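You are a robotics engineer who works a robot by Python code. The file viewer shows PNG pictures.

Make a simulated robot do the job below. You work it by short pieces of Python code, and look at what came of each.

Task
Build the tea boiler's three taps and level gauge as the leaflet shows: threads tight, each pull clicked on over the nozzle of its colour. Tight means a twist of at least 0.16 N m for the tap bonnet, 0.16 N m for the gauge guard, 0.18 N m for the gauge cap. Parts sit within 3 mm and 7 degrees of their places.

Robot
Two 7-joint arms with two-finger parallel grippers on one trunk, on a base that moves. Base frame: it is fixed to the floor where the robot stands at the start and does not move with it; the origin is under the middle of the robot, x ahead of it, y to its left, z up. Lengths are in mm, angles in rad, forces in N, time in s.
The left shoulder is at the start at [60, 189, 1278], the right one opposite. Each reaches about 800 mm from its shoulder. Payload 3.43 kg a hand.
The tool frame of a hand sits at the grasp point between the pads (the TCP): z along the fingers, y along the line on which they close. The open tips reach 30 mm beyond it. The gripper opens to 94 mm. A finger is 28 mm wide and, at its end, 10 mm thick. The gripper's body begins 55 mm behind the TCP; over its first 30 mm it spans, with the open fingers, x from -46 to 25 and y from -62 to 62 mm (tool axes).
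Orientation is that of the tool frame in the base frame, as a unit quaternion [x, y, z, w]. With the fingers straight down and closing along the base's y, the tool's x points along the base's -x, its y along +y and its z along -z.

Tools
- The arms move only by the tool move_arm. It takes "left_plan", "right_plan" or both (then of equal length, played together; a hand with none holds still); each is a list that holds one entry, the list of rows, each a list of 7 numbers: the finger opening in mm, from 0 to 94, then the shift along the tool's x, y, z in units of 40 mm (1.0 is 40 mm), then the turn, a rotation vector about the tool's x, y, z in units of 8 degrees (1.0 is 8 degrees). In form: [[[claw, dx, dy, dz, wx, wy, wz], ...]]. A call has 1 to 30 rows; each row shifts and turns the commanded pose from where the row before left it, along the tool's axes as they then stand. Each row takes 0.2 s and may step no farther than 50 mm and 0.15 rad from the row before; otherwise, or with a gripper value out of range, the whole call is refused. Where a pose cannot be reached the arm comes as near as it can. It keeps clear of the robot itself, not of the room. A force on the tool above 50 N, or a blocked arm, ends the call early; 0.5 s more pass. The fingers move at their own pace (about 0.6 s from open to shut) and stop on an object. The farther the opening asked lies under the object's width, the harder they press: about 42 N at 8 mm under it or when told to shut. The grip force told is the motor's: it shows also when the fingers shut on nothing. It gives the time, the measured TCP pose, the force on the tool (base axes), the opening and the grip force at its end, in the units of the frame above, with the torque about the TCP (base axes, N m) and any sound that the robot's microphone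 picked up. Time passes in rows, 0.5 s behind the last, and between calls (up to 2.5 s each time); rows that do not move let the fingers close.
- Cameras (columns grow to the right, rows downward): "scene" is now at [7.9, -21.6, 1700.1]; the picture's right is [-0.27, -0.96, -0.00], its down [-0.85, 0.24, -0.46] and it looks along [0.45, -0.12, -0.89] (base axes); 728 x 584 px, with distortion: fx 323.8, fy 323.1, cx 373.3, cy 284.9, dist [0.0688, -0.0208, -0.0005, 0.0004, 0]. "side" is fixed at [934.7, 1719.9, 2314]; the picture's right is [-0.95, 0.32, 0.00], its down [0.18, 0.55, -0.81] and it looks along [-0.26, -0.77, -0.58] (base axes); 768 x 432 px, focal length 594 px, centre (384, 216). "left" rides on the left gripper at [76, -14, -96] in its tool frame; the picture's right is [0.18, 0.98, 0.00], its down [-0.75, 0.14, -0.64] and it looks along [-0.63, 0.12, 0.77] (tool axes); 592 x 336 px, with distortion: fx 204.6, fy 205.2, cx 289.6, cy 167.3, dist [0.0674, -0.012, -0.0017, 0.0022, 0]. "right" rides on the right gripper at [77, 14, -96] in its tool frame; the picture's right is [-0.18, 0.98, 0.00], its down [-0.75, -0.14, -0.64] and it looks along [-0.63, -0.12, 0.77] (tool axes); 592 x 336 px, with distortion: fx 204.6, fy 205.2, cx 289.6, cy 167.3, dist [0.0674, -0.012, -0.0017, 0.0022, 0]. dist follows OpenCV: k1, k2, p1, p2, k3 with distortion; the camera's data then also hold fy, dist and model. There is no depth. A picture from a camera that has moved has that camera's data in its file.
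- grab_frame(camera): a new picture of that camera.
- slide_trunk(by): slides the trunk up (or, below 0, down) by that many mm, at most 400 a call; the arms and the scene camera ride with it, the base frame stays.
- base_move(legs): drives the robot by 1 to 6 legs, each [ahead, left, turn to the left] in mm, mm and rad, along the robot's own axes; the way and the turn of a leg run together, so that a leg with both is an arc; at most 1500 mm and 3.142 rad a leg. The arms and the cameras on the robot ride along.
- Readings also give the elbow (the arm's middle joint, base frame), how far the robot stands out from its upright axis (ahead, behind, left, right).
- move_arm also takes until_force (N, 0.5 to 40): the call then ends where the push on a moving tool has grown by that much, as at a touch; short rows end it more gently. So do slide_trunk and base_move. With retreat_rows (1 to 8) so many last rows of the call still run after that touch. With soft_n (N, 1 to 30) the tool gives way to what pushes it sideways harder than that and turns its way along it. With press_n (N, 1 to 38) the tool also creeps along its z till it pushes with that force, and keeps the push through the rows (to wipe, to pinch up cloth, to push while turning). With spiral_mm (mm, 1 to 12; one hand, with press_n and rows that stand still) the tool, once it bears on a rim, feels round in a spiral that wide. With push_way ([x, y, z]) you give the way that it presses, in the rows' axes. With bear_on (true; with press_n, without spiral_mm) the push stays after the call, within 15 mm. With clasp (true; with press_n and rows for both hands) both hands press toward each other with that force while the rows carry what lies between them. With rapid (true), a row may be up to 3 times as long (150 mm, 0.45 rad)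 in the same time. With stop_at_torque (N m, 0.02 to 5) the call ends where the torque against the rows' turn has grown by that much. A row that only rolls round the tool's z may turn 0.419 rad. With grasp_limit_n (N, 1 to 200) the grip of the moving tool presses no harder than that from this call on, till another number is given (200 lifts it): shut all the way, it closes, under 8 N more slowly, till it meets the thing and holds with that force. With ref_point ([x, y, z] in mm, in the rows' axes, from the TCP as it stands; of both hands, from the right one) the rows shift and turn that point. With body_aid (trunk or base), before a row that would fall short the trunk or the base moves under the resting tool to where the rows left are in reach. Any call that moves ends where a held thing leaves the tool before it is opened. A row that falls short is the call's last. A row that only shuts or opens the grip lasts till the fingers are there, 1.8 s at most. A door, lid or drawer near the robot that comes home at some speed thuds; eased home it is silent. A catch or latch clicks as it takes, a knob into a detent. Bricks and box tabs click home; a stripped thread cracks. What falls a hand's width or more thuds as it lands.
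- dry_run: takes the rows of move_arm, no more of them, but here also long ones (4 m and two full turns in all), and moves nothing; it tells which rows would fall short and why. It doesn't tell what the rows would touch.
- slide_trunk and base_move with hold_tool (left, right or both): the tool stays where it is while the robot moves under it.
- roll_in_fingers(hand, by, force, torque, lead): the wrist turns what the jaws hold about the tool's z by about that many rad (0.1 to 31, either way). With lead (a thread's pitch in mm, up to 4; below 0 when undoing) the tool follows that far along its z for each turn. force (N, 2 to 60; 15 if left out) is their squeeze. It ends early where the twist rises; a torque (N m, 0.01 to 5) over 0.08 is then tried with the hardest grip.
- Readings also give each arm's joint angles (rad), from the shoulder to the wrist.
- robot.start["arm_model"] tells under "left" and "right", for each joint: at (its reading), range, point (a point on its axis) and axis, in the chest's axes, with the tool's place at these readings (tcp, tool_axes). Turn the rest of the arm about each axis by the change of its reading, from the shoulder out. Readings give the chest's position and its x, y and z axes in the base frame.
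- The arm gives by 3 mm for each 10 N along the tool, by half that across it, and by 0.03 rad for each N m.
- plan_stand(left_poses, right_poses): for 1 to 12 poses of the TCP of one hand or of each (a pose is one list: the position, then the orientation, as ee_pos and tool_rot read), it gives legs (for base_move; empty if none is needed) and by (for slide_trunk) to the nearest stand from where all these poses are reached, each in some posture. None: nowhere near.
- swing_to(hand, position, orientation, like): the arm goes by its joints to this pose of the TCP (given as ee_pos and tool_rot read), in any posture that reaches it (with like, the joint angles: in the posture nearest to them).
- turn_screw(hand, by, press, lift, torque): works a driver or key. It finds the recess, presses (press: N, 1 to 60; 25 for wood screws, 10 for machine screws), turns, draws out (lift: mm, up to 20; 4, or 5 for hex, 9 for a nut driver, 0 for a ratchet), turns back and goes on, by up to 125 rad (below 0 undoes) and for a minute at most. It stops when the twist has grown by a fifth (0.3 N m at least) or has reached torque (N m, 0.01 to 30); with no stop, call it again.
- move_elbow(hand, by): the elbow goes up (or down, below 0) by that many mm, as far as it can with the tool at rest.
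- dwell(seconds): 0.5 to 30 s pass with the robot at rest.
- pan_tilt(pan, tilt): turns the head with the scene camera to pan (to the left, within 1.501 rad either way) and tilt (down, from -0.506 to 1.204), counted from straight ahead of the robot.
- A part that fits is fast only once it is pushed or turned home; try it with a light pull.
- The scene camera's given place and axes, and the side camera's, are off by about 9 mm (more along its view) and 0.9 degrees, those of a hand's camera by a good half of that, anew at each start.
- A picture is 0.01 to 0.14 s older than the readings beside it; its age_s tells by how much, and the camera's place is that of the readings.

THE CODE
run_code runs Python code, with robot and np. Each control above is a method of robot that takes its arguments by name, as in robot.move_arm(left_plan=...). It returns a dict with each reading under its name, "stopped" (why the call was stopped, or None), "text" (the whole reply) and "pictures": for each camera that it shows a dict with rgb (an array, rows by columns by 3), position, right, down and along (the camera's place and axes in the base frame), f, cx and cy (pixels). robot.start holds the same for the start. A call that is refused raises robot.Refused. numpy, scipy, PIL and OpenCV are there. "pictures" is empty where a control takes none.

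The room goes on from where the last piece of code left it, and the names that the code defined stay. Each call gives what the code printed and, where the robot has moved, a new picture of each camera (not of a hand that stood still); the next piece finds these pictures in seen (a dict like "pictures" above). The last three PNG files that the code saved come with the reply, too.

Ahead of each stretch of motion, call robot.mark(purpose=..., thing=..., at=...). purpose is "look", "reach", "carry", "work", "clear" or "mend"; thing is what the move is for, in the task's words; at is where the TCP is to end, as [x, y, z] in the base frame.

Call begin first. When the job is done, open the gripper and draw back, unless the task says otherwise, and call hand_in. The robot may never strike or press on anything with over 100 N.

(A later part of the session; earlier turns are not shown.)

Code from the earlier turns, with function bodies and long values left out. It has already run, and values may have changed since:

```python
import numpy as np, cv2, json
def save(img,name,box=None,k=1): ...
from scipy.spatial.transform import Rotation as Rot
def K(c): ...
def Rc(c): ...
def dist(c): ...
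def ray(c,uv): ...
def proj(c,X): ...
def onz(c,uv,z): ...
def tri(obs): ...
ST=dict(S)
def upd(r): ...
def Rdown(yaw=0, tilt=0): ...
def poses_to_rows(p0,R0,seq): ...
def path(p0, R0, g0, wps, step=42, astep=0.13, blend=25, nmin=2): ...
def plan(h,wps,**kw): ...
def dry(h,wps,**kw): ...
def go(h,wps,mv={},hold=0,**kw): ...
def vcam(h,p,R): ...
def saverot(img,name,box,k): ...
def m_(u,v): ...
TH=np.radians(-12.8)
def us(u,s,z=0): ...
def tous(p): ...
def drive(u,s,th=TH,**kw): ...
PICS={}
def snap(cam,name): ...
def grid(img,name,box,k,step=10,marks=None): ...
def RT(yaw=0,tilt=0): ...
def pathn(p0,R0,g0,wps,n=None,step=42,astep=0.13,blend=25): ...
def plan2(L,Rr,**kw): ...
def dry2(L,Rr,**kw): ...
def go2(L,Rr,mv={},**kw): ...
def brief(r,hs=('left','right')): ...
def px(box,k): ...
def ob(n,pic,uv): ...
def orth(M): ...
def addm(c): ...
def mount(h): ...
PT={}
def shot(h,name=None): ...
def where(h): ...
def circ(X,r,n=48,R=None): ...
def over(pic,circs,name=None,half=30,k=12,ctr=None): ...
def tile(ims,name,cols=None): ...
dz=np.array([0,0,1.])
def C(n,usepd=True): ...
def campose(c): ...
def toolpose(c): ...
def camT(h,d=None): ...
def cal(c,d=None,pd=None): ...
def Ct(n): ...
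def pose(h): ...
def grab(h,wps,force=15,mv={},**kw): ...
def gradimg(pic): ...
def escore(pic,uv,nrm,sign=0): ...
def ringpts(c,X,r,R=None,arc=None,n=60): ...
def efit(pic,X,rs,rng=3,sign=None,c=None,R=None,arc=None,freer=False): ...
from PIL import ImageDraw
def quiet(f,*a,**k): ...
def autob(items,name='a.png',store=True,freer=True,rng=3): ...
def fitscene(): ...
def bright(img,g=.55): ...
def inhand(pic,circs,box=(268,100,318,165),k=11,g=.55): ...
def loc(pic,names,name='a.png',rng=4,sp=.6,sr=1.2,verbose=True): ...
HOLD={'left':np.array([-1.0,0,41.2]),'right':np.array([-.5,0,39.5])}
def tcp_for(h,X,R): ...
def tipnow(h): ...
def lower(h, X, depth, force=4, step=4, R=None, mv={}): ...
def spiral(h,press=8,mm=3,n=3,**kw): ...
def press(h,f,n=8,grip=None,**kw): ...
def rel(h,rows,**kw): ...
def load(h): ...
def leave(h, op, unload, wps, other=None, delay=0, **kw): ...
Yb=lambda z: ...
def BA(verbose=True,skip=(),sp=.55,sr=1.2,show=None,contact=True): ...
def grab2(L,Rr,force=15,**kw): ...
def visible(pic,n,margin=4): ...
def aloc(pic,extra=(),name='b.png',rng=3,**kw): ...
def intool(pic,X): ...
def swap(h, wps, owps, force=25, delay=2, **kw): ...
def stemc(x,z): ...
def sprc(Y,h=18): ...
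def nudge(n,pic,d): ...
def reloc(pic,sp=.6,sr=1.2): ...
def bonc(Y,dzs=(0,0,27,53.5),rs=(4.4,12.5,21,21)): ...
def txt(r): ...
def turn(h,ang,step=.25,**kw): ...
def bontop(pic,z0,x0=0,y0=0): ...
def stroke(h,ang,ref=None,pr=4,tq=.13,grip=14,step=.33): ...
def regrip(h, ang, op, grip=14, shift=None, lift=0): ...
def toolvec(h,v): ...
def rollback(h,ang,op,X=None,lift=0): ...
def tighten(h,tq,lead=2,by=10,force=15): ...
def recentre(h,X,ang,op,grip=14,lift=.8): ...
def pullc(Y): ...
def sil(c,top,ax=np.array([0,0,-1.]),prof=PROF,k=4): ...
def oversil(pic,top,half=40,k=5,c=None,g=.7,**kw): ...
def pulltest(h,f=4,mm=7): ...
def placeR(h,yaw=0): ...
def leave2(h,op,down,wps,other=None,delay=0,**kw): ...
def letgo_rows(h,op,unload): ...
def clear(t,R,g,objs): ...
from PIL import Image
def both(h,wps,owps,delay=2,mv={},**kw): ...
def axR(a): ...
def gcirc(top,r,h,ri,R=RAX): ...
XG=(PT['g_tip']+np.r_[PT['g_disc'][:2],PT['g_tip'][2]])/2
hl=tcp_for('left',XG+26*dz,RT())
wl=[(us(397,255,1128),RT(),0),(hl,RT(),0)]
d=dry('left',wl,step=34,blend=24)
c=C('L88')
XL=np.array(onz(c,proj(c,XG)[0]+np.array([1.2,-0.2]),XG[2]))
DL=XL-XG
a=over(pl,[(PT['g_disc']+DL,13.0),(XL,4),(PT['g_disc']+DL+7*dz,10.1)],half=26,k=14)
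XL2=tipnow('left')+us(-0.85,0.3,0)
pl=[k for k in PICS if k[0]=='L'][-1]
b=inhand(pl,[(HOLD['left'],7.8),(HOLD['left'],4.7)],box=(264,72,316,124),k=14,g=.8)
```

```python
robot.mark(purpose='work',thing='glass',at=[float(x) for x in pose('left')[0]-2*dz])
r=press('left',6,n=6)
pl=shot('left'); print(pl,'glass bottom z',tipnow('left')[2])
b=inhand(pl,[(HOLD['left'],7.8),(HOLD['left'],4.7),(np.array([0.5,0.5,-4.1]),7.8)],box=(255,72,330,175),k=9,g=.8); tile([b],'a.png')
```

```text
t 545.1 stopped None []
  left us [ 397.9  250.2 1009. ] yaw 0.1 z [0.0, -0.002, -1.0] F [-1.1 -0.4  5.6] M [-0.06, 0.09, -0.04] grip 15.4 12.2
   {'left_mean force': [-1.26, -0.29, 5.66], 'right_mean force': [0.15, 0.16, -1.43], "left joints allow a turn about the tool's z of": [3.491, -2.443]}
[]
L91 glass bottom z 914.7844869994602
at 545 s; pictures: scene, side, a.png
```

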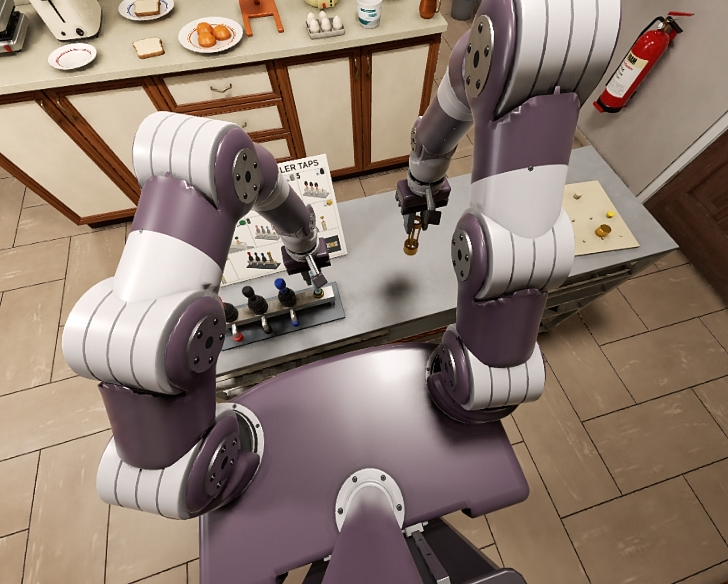

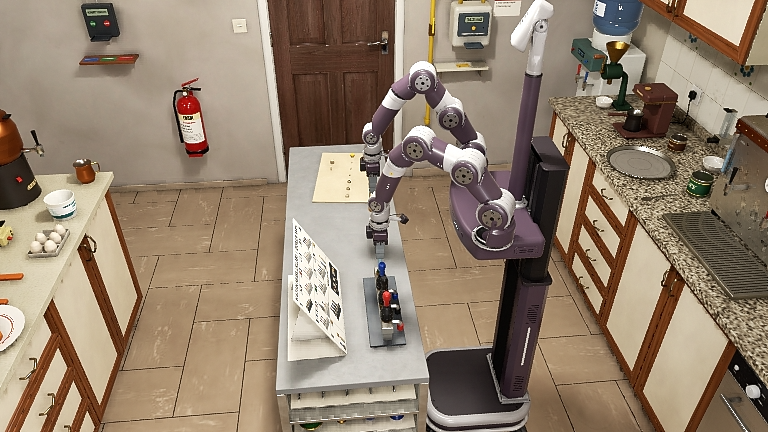

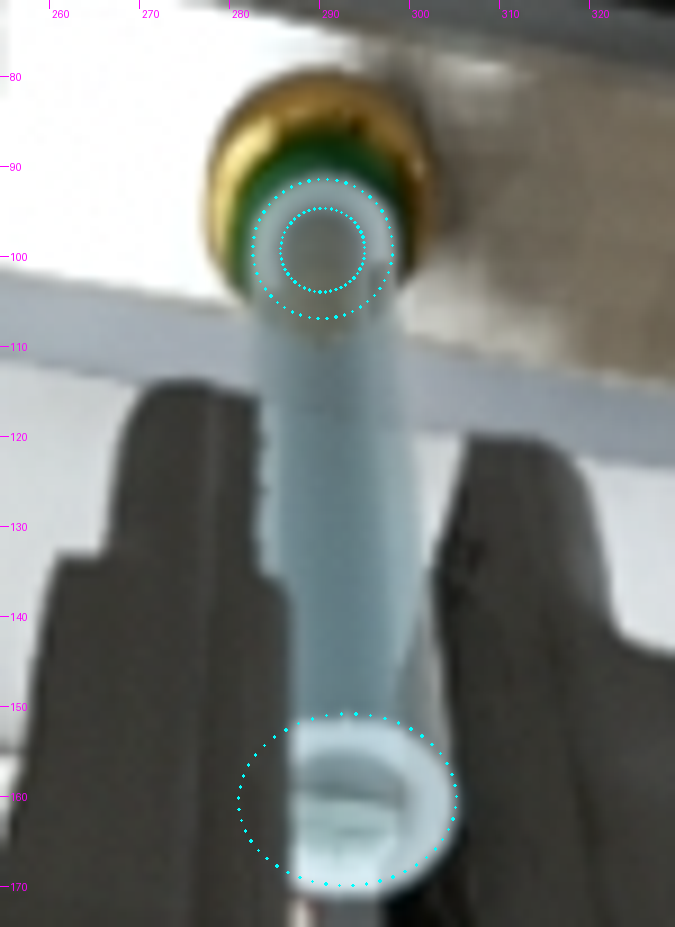

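```python
p0,R0=pose('left')
GT=np.r_[XG[:2],tipnow('left')[2]+98.5]; PT['glass_top']=GT; print(tous(GT), tous(p0))
hr=tcp_for('right',GT+26*dz,RT())
print(robot.dry_run(right_plan=[plan('right',[(hr+us(0,-60,4),RT(),0),(hr,RT(),0),(hr-140*dz,RT(),0)])])['text'])
robot.mark(purpose='carry',thing='gauge guard',at=[float(x) for x in tcp_for('right',PT['g_disc'],RT())])
r=leave('left',30,1.5,[(np.r_[p0[:2],1082],RT(),32),(us(388,540,1100),RT(),34)],other=[(hr+us(0,-60,4),RT(),0),(hr,RT(),0)],delay=3,step=34,blend=18)
pr_=shot('right'); pl=shot('left'); print(pr_,pl); where('right'); print(tous(tipnow('right')-GT))
a=over(pr_,[(GT,7.8),(PT['g_disc'],13.0),(PT['g_disc']+8*dz,10.1)],half=34,k=11)
b=inhand(pr_,[(HOLD['right'],16.5),(HOLD['right']-[0,0,22],17),(np.array([0.5,0.3,3.3]),13.2)],box=(255,60,330,175),k=6.5,g=.7) if False else inhand(pr_,[(HOLD['right'],16.5),(HOLD['right']-[0,0,22],17),(np.array([0.5,0.3,3.3]),13.2)],box=(255,55,330,180),k=6,g=.7)
tile([a,b],'a.png')
```

```text
[ 397.7  248.5 1013.3] [ 397.9  250.5 1009.2]
right hand would fall short: row 5, 6, 7, 8, 10, 11 (row 5: the arm would meet the other arm; short by 13.0 mm and 0.0 rad; no clear posture reaches the last pose from here; it does with the base 100.0 mm ahead and 0.0 to the left; with body_aid the robot looks for a place from which the rows are in reach)
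t 549.4 stopped None []
  left us [ 390.4  537.2 1099. ] yaw 0.1 z [0.002, -0.002, -1.0] F [-0.3  0.1 -0.2] M [-0.02, -0.01, 0.02] grip 33.6 0.1
  right us [ 397.9  247.7 1159.9] yaw 0.1 z [0.0, -0.002, -1.0] F [ 0.   0.4 -1.9] M [0.0, 0.0, 0.01] grip 26.7 25.2
   {"left joints allow a turn about the tool's z of": [2.618, -3.316], "right joints allow a turn about the tool's z of": [2.443, -3.491]}
R81 L92
  true right [397.83, 247.47, 1159.45] yaw -0.03 z [-0.0001, -0.0017, -1.0]
[-0.6 -1.1 25.1]
at 549 s; pictures: scene, right, left, side, a.png
```

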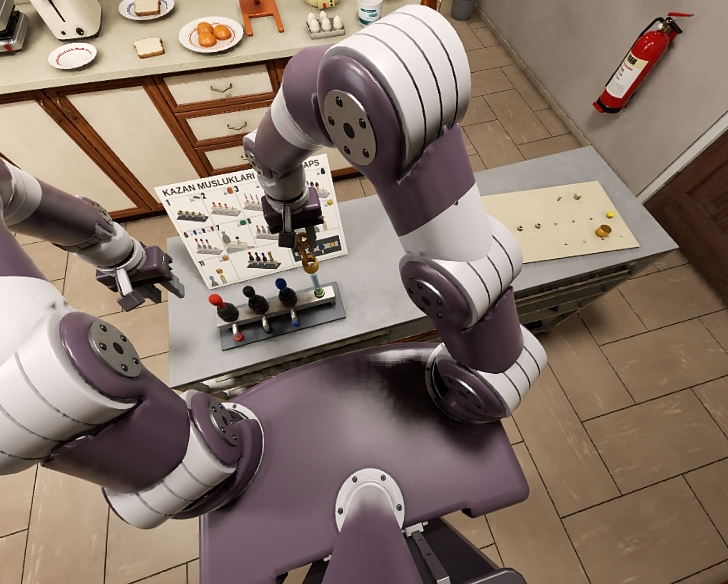

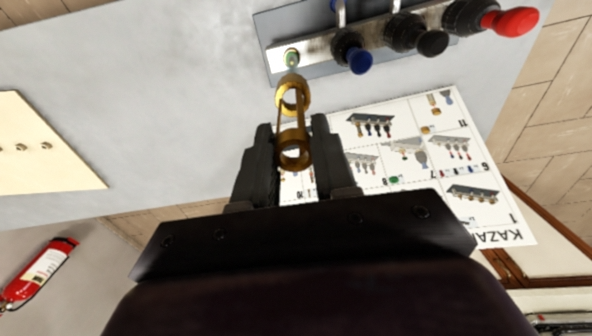

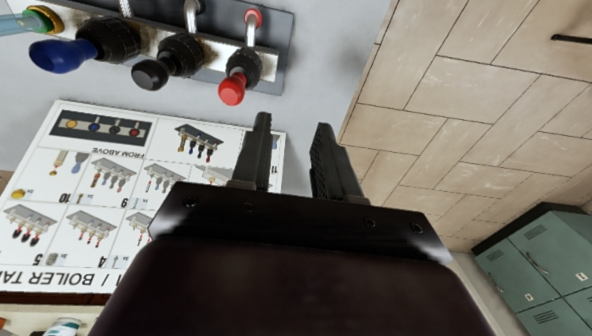

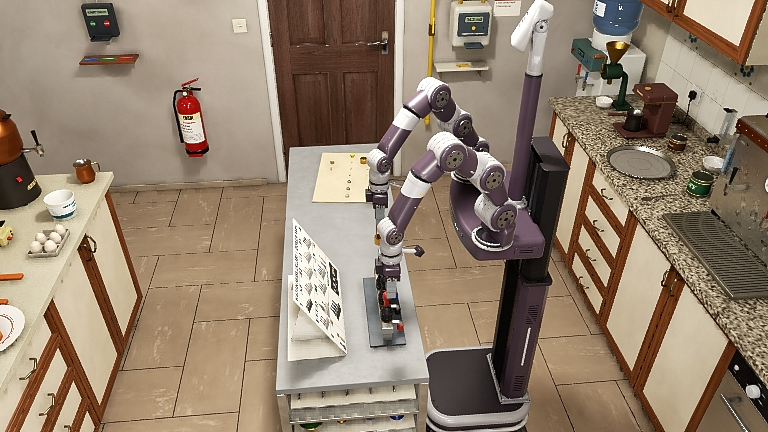

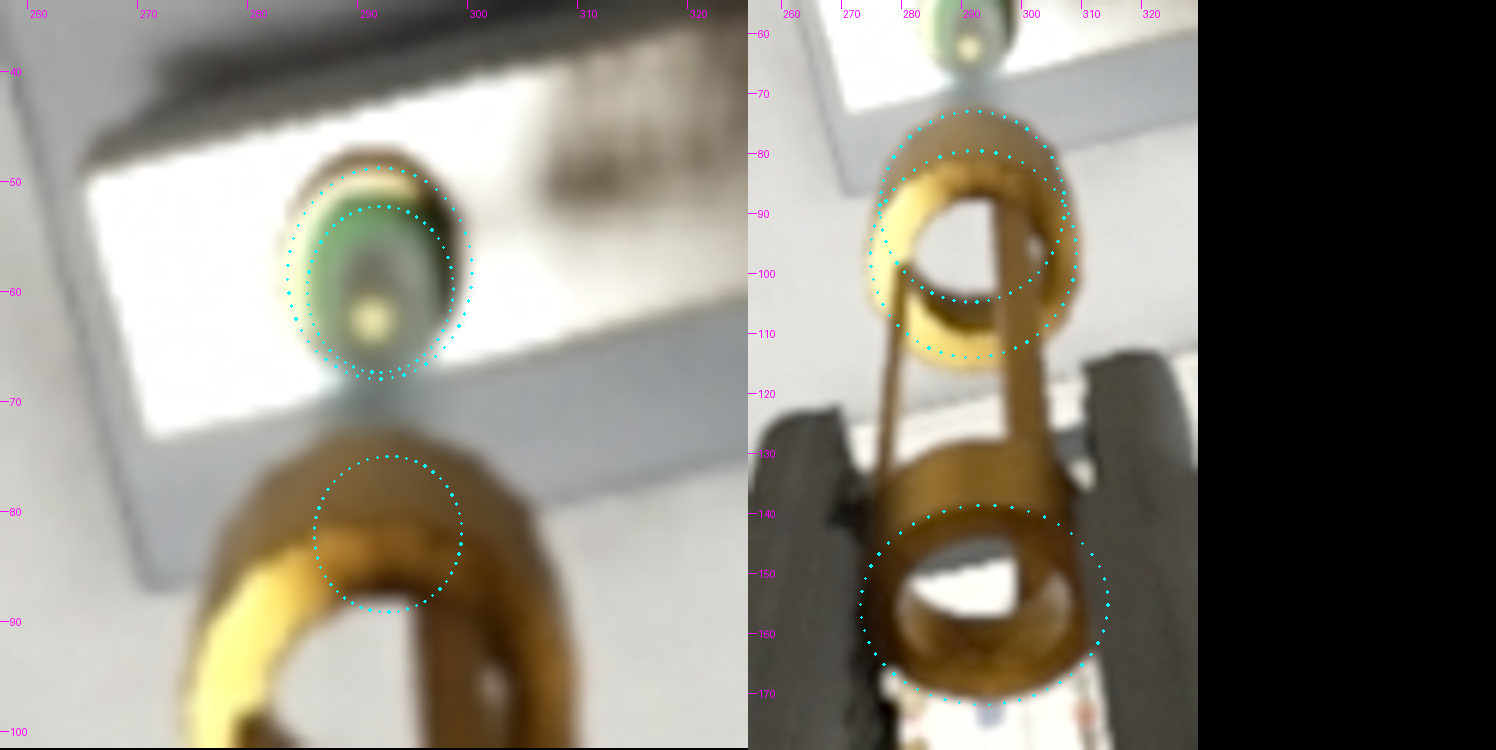

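```python
XR=XG+us(-0.3,-0.6,0); XR[2]=906
r=lower('right',XR,4,force=3,step=5.5,R=RT())
pr_=[k for k in PICS if k[0]=='R'][-1]; print('guard bottom z',tipnow('right')[2])
a=over(pr_,[(GT,7.8),(PT['g_disc'],13.0),(PT['g_disc']+8*dz,10.1)],half=60,k=7)
b=inhand(pr_,[(HOLD['right'],16.5),(np.array([0.5,0.3,3.3]),13.2)],box=(255,58,330,178),k=7,g=.7)
tile([a,b],'a.png')
```

```text
t 555.9 stopped stopped in row 26 (right hand): the force on the tool changed by as much as was asked; the commanded pose now lies on the row's line, as far along as the tool got []
  right us [ 397.7  249.3 1023. ] yaw 0.1 z [-0.002, -0.002, -1.0] F [-1.6 -0.8 -1.9] M [-0.05, 0.04, 0.0] grip 26.7 25.5
   {"right joints allow a turn about the tool's z of": [2.443, -3.491], 'stopped in row 26 (right hand)': "the force on the tool changed by as much as was asked; the commanded pose now lies on the row's line, as far along as the tool got"}
R82 tip - target [-1.4  1.3 -4.4]
guard bottom z 901.5914446507286
at 556 s; pictures: scene, right, side, a.png
```

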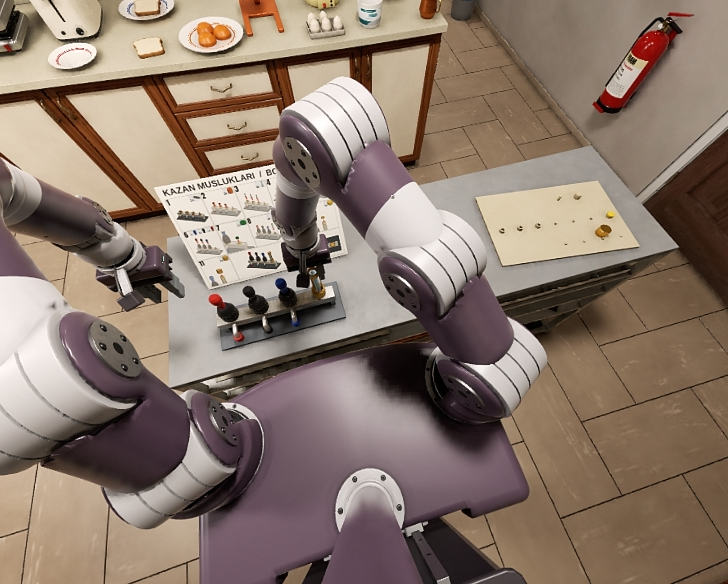

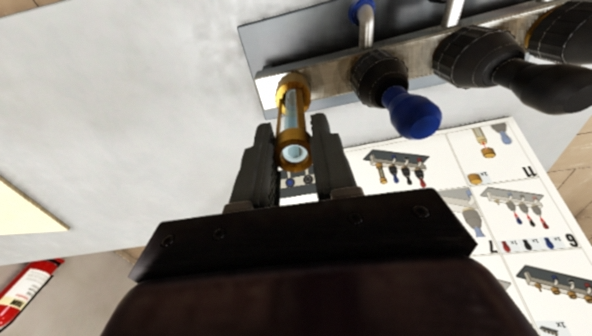

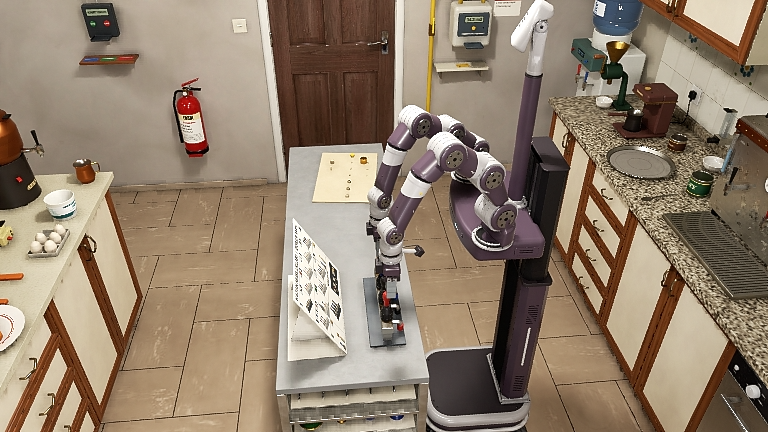

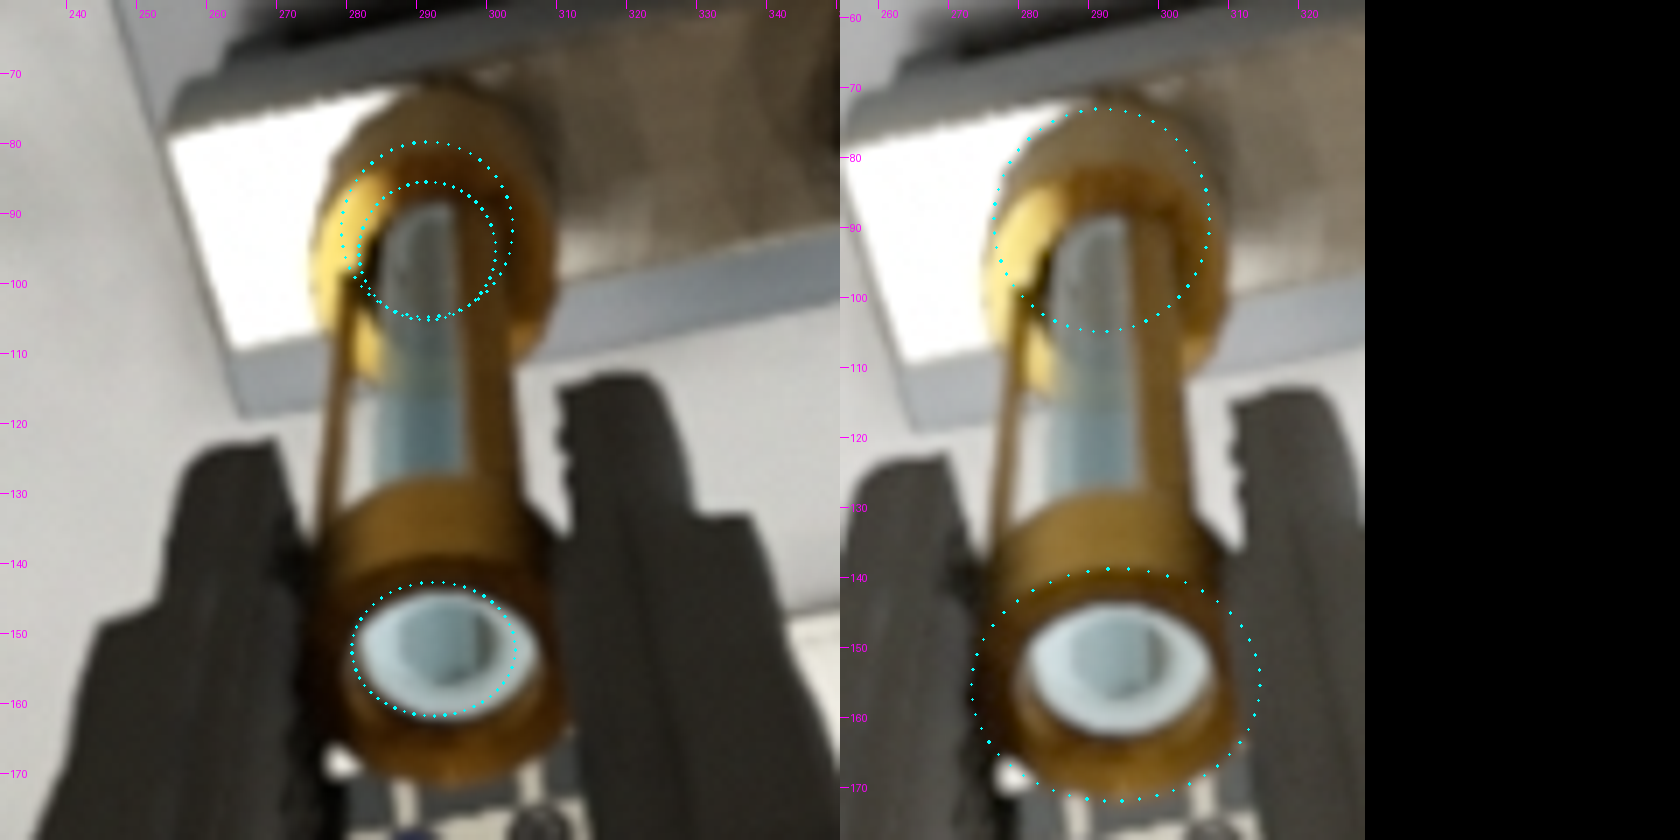

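```python
robot.mark(purpose='work',thing='gauge guard',at=[float(x) for x in pose('right')[0]-6*dz])
z0=pose('right')[0][2]
r=stroke('right',2.25,ref=[0.6,0.2,0],pr=3,tq=.13,grip=25)
where('right'); print('guard bottom z',tipnow('right')[2], 'sunk',z0-pose('right')[0][2])
pr_=shot('right'); print(pr_)
b=inhand(pr_,[(HOLD['right'],16.5),(np.array([0.5,0.3,3.3]),13.2)],box=(255,58,330,178),k=7,g=.7)
tile([b],'a.png')
```

```text
t 557.8 stopped None []
  right us [ 397.   249.5 1021.1] yaw -128.9 z [-0.002, 0.003, -1.0] F [ 0.4  0.2 -1.2] M [0.01, -0.02, -0.02] grip 26.7 25.3
   {"right joints allow a turn about the tool's z of": [0.175, -5.76]}
  true right [397.34, 249.12, 1021.4] yaw -128.95 z [-0.0019, 0.0038, -1.0]
guard bottom z 900.3065919107638 sunk 1.2844203196978015
R83
at 558 s; pictures: scene, right, side, a.png
```

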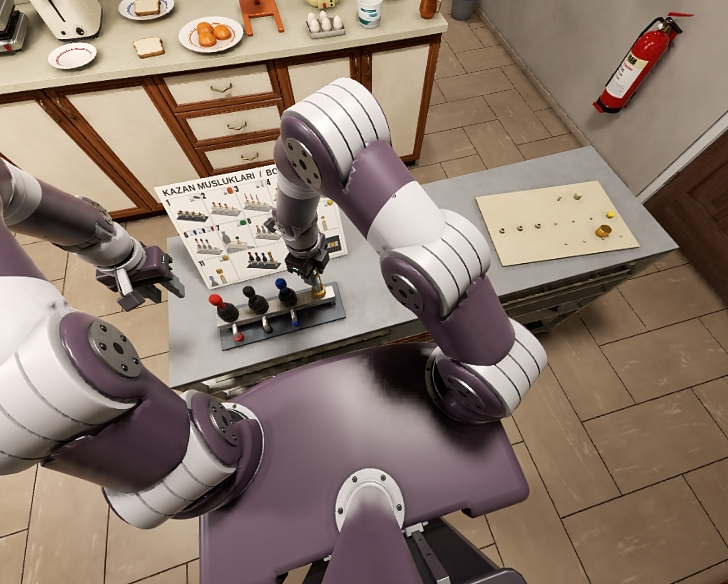

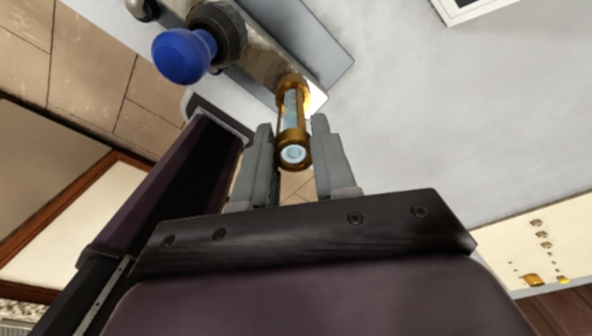

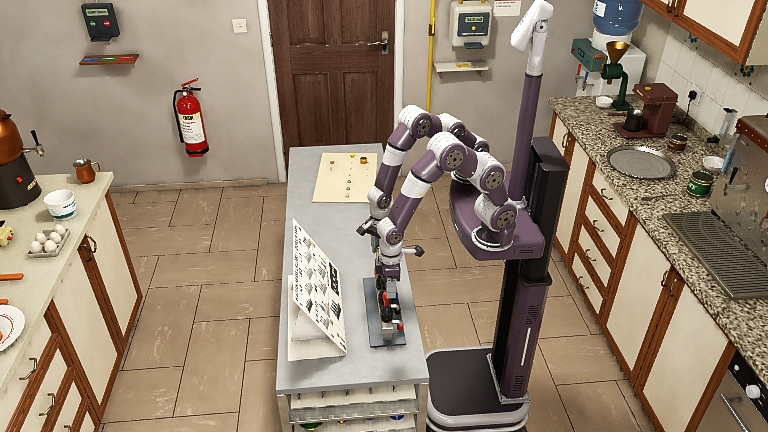

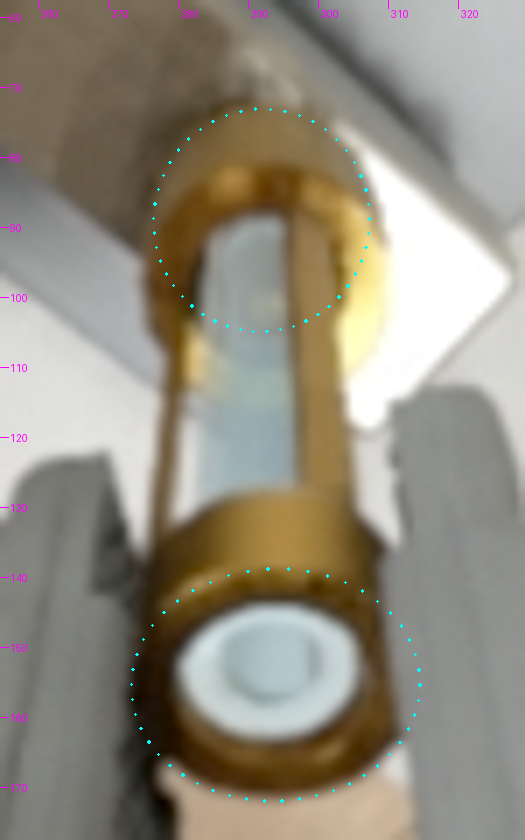

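```python
TOT=2.25
r=regrip('right',5.4,37,grip=20)
where('right'); pr_=shot('right'); print(pr_)
b=inhand(pr_,[(HOLD['right'],16.5),(np.array([0.5,0.3,3.3]),13.2)],box=(255,58,330,178),k=7,g=.7)
z0=pose('right')[0][2]; y0=ST['right_joint angles'][6]
r=stroke('right',5.4,ref=None,pr=3,tq=.13,grip=20)
d=ST['right_joint angles'][6]-y0; TOT+=d
where('right'); print('turned',d,'total',TOT,'sunk',z0-pose('right')[0][2])
pr_=shot('right'); print(pr_)
c_=inhand(pr_,[(HOLD['right'],16.5),(np.array([0.5,0.3,3.3]),13.2)],box=(255,58,330,178),k=7,g=.7)
tile([b,c_],'a.png')
```

```text
t 562.8 stopped None []
  right us [ 395.8  248.9 1021. ] yaw 180.5 z [-0.002, -0.002, -1.0] F [-3.1  0.8  0.8] M [0.02, -0.04, -0.02] grip 26.7 16.3
   {'left_mean force': [0.06, 0.16, 0.06], 'right_mean force': [-0.45, 0.37, -0.2], "right joints allow a turn about the tool's z of": [5.585, -0.349]}
  true right [395.99, 248.35, 1020.94] yaw 180.54 z [-0.0027, -0.002, -1.0]
R84
t 566.7 stopped None []
  right us [ 396.4  248.5 1019.1] yaw -128.7 z [0.004, -0.002, -1.0] F [ 0.7 -1.6  2.2] M [-0.03, -0.07, 0.05] grip 26.7 19.4
   {"right joints allow a turn about the tool's z of": [0.175, -5.76]}
  true right [397.39, 248.55, 1019.31] yaw -128.66 z [0.0038, -0.0025, -1.0]
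turned 5.404 total 7.654 sunk 1.6241156632167986
R85
at 567 s; pictures: scene, side, a.png
```

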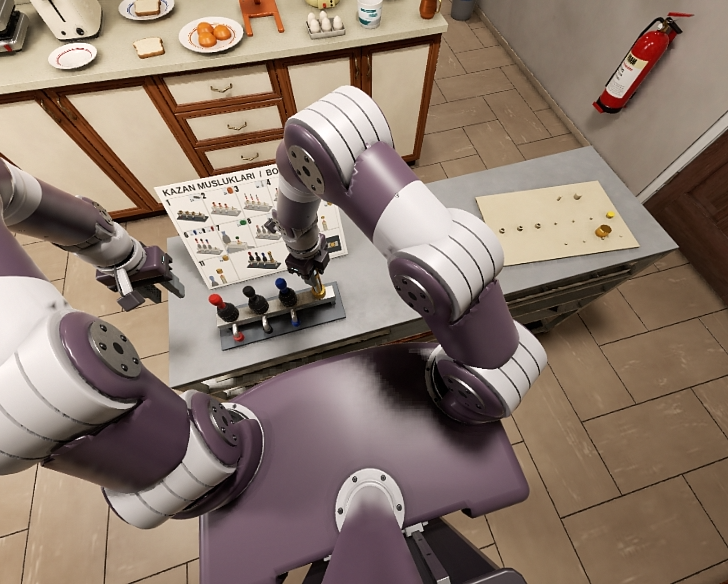

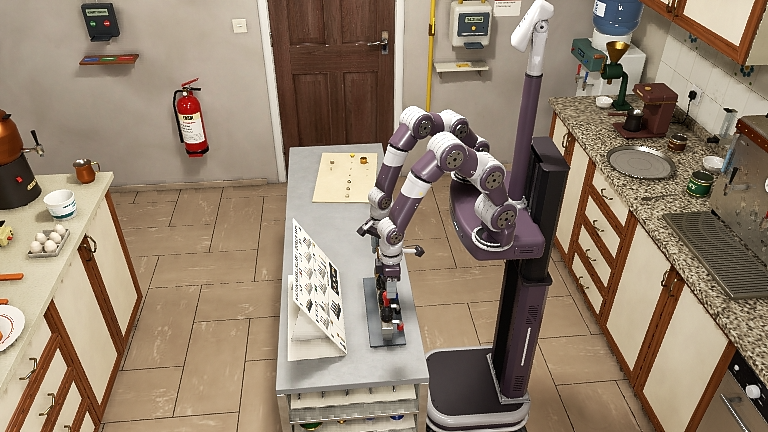

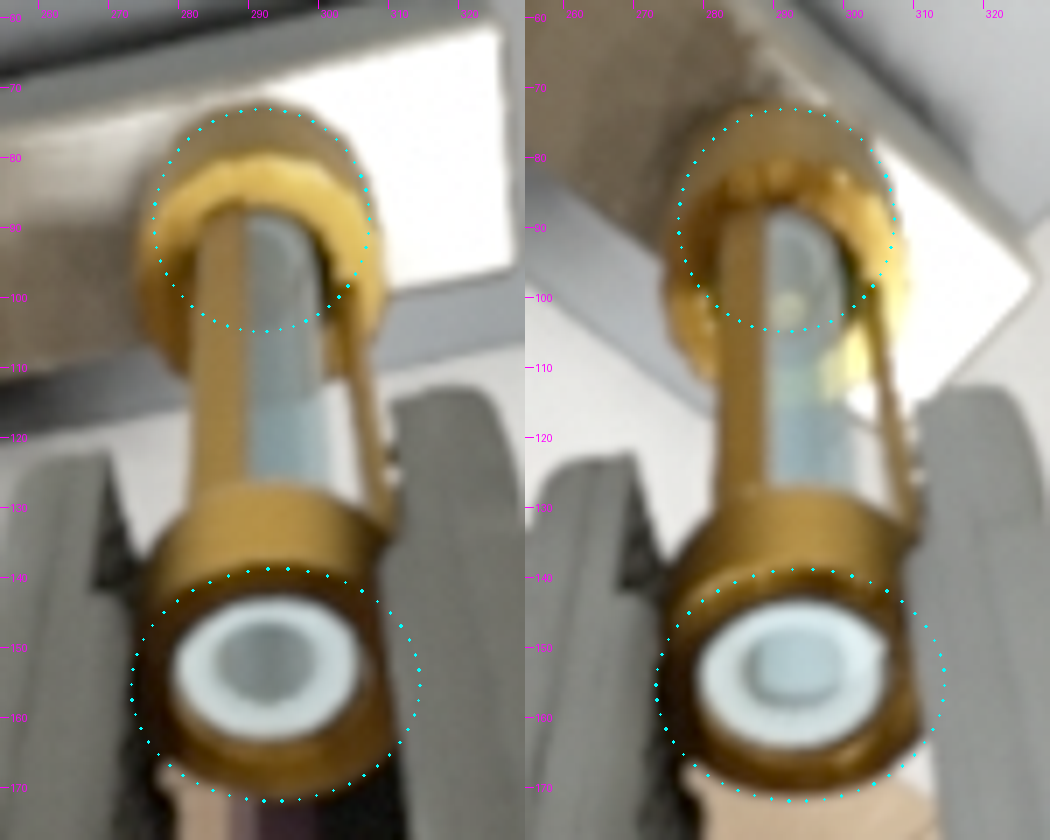

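```python
r=regrip('right',5.4,37,grip=20,lift=0.6)
z0=pose('right')[0][2]; y0=ST['right_joint angles'][6]
r=stroke('right',5.4,ref=None,pr=3,tq=.13,grip=20)
d=ST['right_joint angles'][6]-y0; TOT+=d
where('right'); print('turned',d,'total',TOT,'sunk',z0-pose('right')[0][2])
pr_=shot('right'); print(pr_)
c_=inhand(pr_,[(HOLD['right'],16.5),(np.array([0.5,0.3,3.3]),13.2)],box=(255,58,330,178),k=7,g=.7)
tile([c_],'a.png')
```

```text
t 572.0 stopped None []
  right us [ 396.8  249.1 1019. ] yaw 180.5 z [-0.004, -0.0, -1.0] F [ 0.9 -1.7  2.4] M [0.04, -0.02, -0.01] grip 26.1 21.3
   {'left_mean force': [0.06, 0.03, -0.02], 'right_mean force': [0.17, -0.61, 0.87], "right joints allow a turn about the tool's z of": [5.585, -0.349]}
t 575.9 stopped None []
  right us [ 397.2  248.3 1016.6] yaw -128.7 z [-0.004, -0.0, -1.0] F [ 1.9 -0.5  0. ] M [0.06, -0.01, 0.01] grip 26.1 20.4
   {"right joints allow a turn about the tool's z of": [0.175, -5.76]}
  true right [397.68, 248.83, 1016.96] yaw -128.74 z [-0.0041, -0.0011, -1.0]
turned 5.4 total 13.054 sunk 1.9871258982382187
R86
at 576 s; pictures: scene, side, a.png
```

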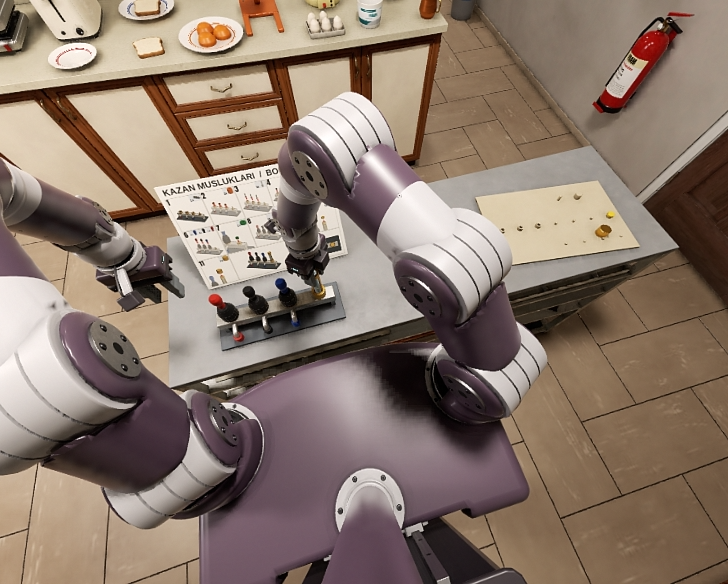

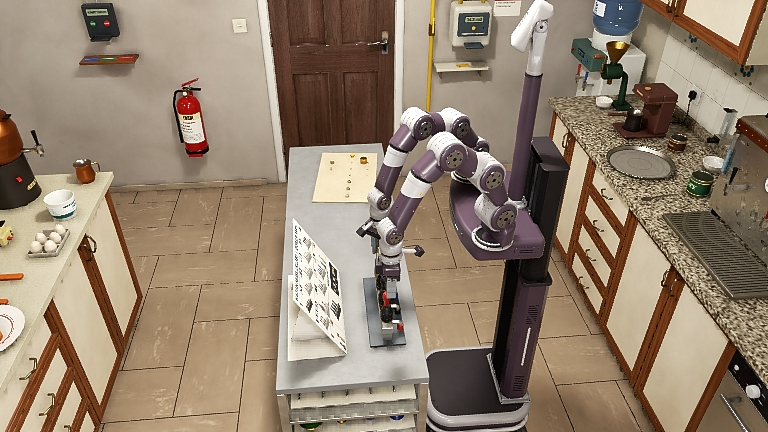

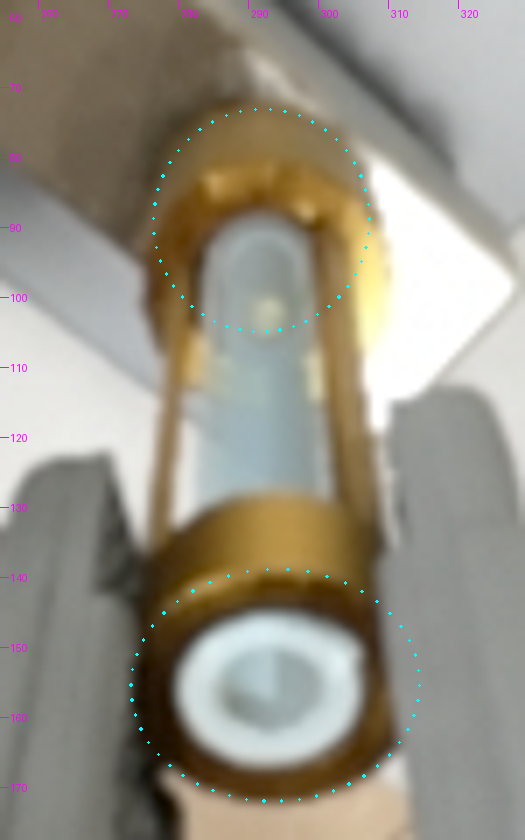

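```python
r=regrip('right',4.9,37,grip=10,lift=0.6)
z0=pose('right')[0][2]; y0=ST['right_joint angles'][6]
r=stroke('right',4.6,ref=None,pr=3,tq=.10,grip=10,step=.28)
d=ST['right_joint angles'][6]-y0; TOT+=d
where('right'); print('turned',d,'total',TOT,'sunk',z0-pose('right')[0][2])
pr_=shot('right'); print(pr_)
c_=inhand(pr_,[(HOLD['right'],16.5),(np.array([0.5,0.3,3.3]),13.2)],box=(255,58,330,178),k=7,g=.7)
tile([c_],'a.png')
```

```text
t 580.3 stopped None []
  right us [ 396.6  248.4 1017. ] yaw 152.2 z [0.002, -0.002, -1.0] F [ 0.8 -0.1 -0.8] M [-0.07, 0.1, 0.02] grip 26.7 6.7
   {'left_mean force': [0.06, -0.45, 0.05], 'right_mean force': [0.3, -0.14, 0.15], "right joints allow a turn about the tool's z of": [5.061, -0.873]}
t 584.1 stopped None []
  right us [ 396.9  248.2 1014.9] yaw -111.7 z [0.001, -0.002, -1.0] F [2.5 2.3 2. ] M [0.06, 0.04, 0.03] grip 26.8 7.3
   {"right joints allow a turn about the tool's z of": [0.524, -5.411]}
  true right [397.7, 249.09, 1015.66] yaw -111.65 z [0.0017, -0.0002, -1.0]
turned 4.593999999999999 total 17.648 sunk 1.2473223014289943
R87
at 584 s; pictures: scene, right, side, a.png
```

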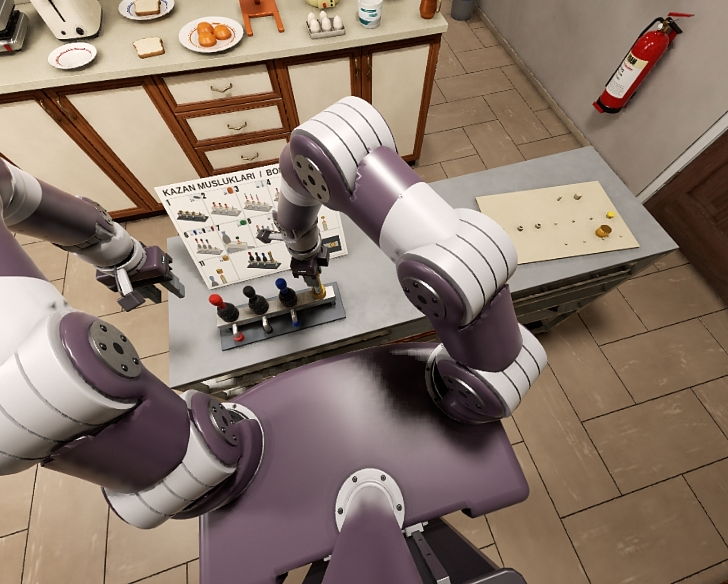

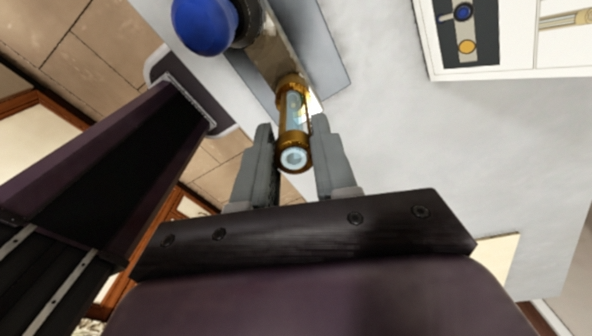

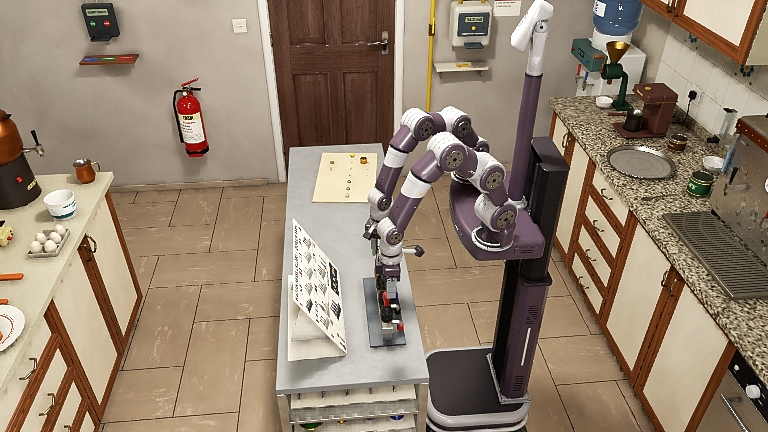

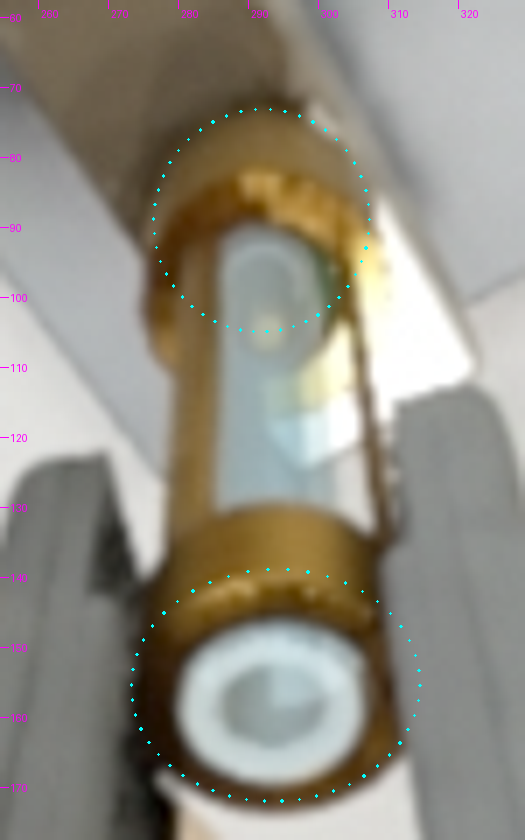

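```python
r=rollback('right',2.6,35,X=us(397.3,248.6,0),lift=1.2)
r=tighten('right',0.24,lead=2,by=8,force=12)
print([l for l in r['text'].split('\n') if not any(l.startswith(k) for k in('left','right','t:','trunk','robot x','stands','chest','head'))])
where('right'); pr_=shot('right'); print(pr_)
c_=inhand(pr_,[(HOLD['right'],16.5),(np.array([0.5,0.3,3.3]),13.2)],box=(255,58,330,178),k=7,g=.7)
tile([c_],'a.png')
```

```text
t 586.6 stopped None []
  right us [ 396.5  249.  1015.9] yaw 37.6 z [-0.006, -0.001, -1.0] F [ 0.4 -0.3 -0.8] M [0.0, -0.02, 0.0] grip 34.9 0.0
   {"right joints allow a turn about the tool's z of": [3.142, -2.793]}
t 615.2 stopped None []
  right us [ 399.5  247.8 1016. ] yaw -61.4 z [-0.002, -0.005, -1.0] F [ 0.2 -0.1  0.6] M [-0.05, 0.01, -0.01] grip 41.6 0.0
   {'left_mean force': [-0.07, -0.09, 0.2], 'right_mean force': [-0.4, -0.33, -0.11], 'fingers rolled': 7.994, 'strokes': 4}
['fingers rolled: 7.994', 'strokes: 4']
  true right [399.69, 247.89, 1015.59] yaw -61.30 z [-0.0032, -0.0052, -1.0]
R88
at 615 s; pictures: scene, right, side, a.png
```

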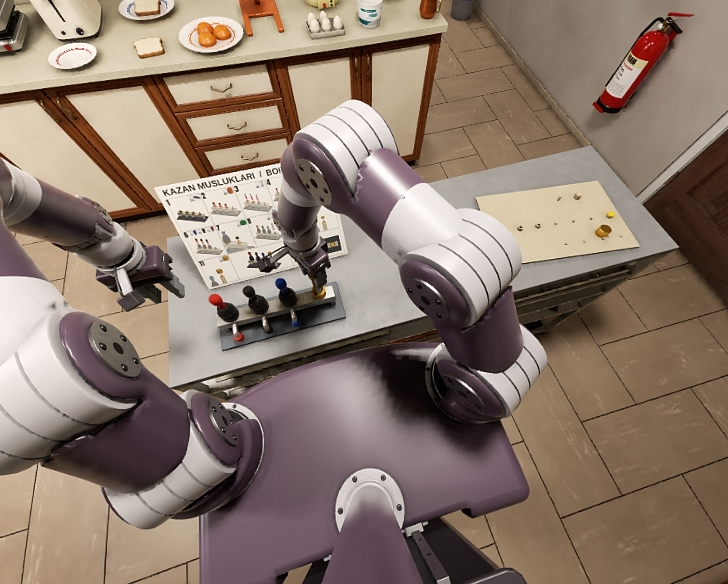

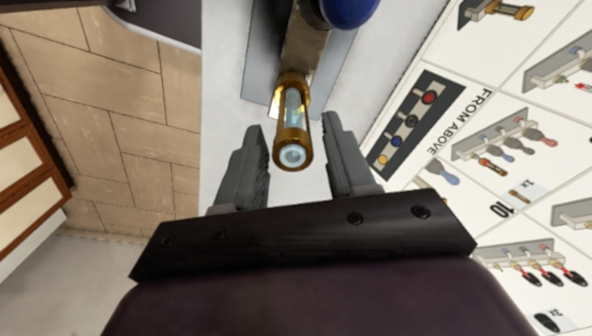

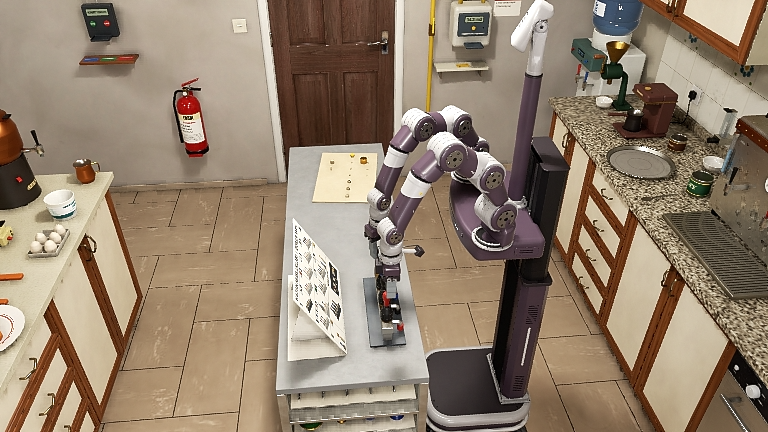

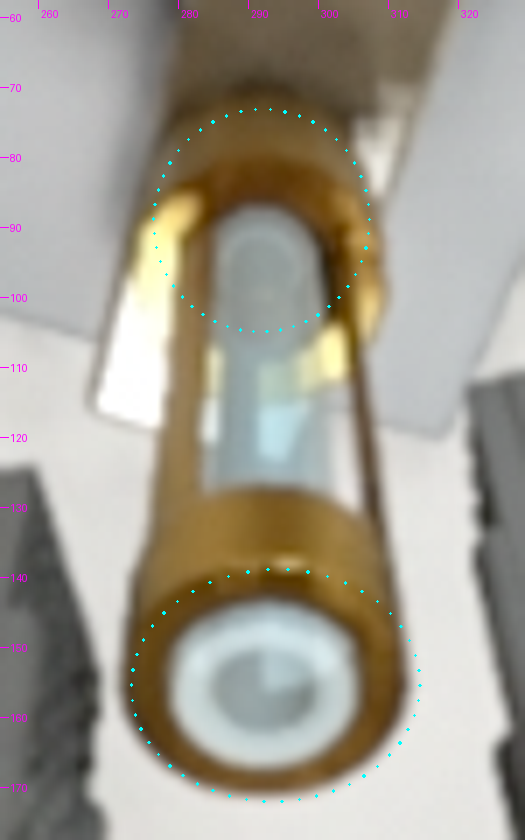

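```python
print(r['text'])
from scipy.ndimage import map_coordinates
def unwrap_guard(pic,top,bot,rad=12.0,n=360):
    c=Ct(pic); g=c['rgb'].astype(float); rows=[]
    th=np.radians(np.arange(n)-180)
    for f in np.linspace(0.2,0.7,60):
        ctr=np.array(top)*(1-f)+np.array(bot)*f
        P=ctr+np.c_[np.cos(th),np.sin(th),0*th]*rad; uv=proj(c,P)
        rows.append(np.stack([map_coordinates(g[...,k],[uv[:,1],uv[:,0]],order=1) for k in range(3)],-1))
    return np.array(rows)
def barlines(pic,top,bot,ang,rad=12,w=13):
    c=Ct(pic); ms=[]
    for k in range(3):
        for dw in (-w,w):
            a=np.radians(ang+120*k+dw); f=np.linspace(.14,.78,25)[:,None]
            ms.append(proj(c,np.array(top)*(1-f)+np.array(bot)*f+np.array([np.cos(a),np.sin(a),0])*rad))
    return grid(bright(c['rgb'],.7),None,(262,70,324,176),6,10,ms)
ims=[]
for p in ['R82','R83','R84','R85','R86','R87','R88']:
    u_=unwrap_guard(p,[0.5,0.2,3.3],[0.7,0.1,121]); im=Image.fromarray(np.clip(u_,0,255).astype(np.uint8)).resize((1080,100)); dr=ImageDraw.Draw(im)
    Rq=Rot.from_quat(PICS[p]['q']); x=Rq.apply([-1,0,0]); yaw=np.degrees(np.arctan2(x[1],x[0])-TH)
    dr.text((3,3),p+' yaw %.1f'%yaw,fill=(255,0,255))
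    for a in range(-90,91,30): dr.line([((a+180)*3,90),((a+180)*3,100)],fill=(255,0,255)); dr.text(((a+180)*3+2,88),str(a),fill=(255,0,255))
    ims.append(im)
tile(ims,'a.png',cols=1)
```

```text
t: 615.2
left_ee_pos: [499.8, 437.7, 1098.9]
left_tool_rot: [0.111, 0.994, -0.001, 0.001]
left_wrist_force: [-0.5, -0.2, -0.8]
left_mean force: [-0.07, -0.09, 0.2]
left_moment: [0.01, -0.03, -0.01]
left_grip_width: 33.6
left_gripper_force: 0.0
left_joint angles: [0.335, 0.367, 0.358, 1.899, 0.007, 0.517, -0.335]
left_elbow: [330.4, 420.4, 1525.2]
right_ee_pos: [444.5, 153.1, 1016.0]
right_tool_rot: [0.603, 0.798, -0.003, 0.0]
right_wrist_force: [0.2, -0.1, 0.6]
right_mean force: [-0.4, -0.33, -0.11]
right_moment: [-0.05, 0.02, -0.01]
right_grip_width: 41.6
right_gripper_force: 0.0
right_joint angles: [-0.536, 0.595, 0.534, 1.541, -0.005, 0.473, 1.604]
right_elbow: [295.9, 107.5, 1447.2]
trunk travel left (down, up): [-851.0, 139.0]
robot x, y, heading: [43.0, 229.6, -0.231]
stands out: [461.0, 244.0, 354.0, 277.0]
chest position: [46.8, 231.4, 1279.0]
chest axes: [[0.9738, -0.2274, -0.0017], [0.2274, 0.9738, -0.001], [0.0018, 0.0006, 1.0]]
head pan, tilt: [-0.274, 1.087]
fingers rolled: 7.994
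strokes: 4
at 615 s; pictures: a.png
```

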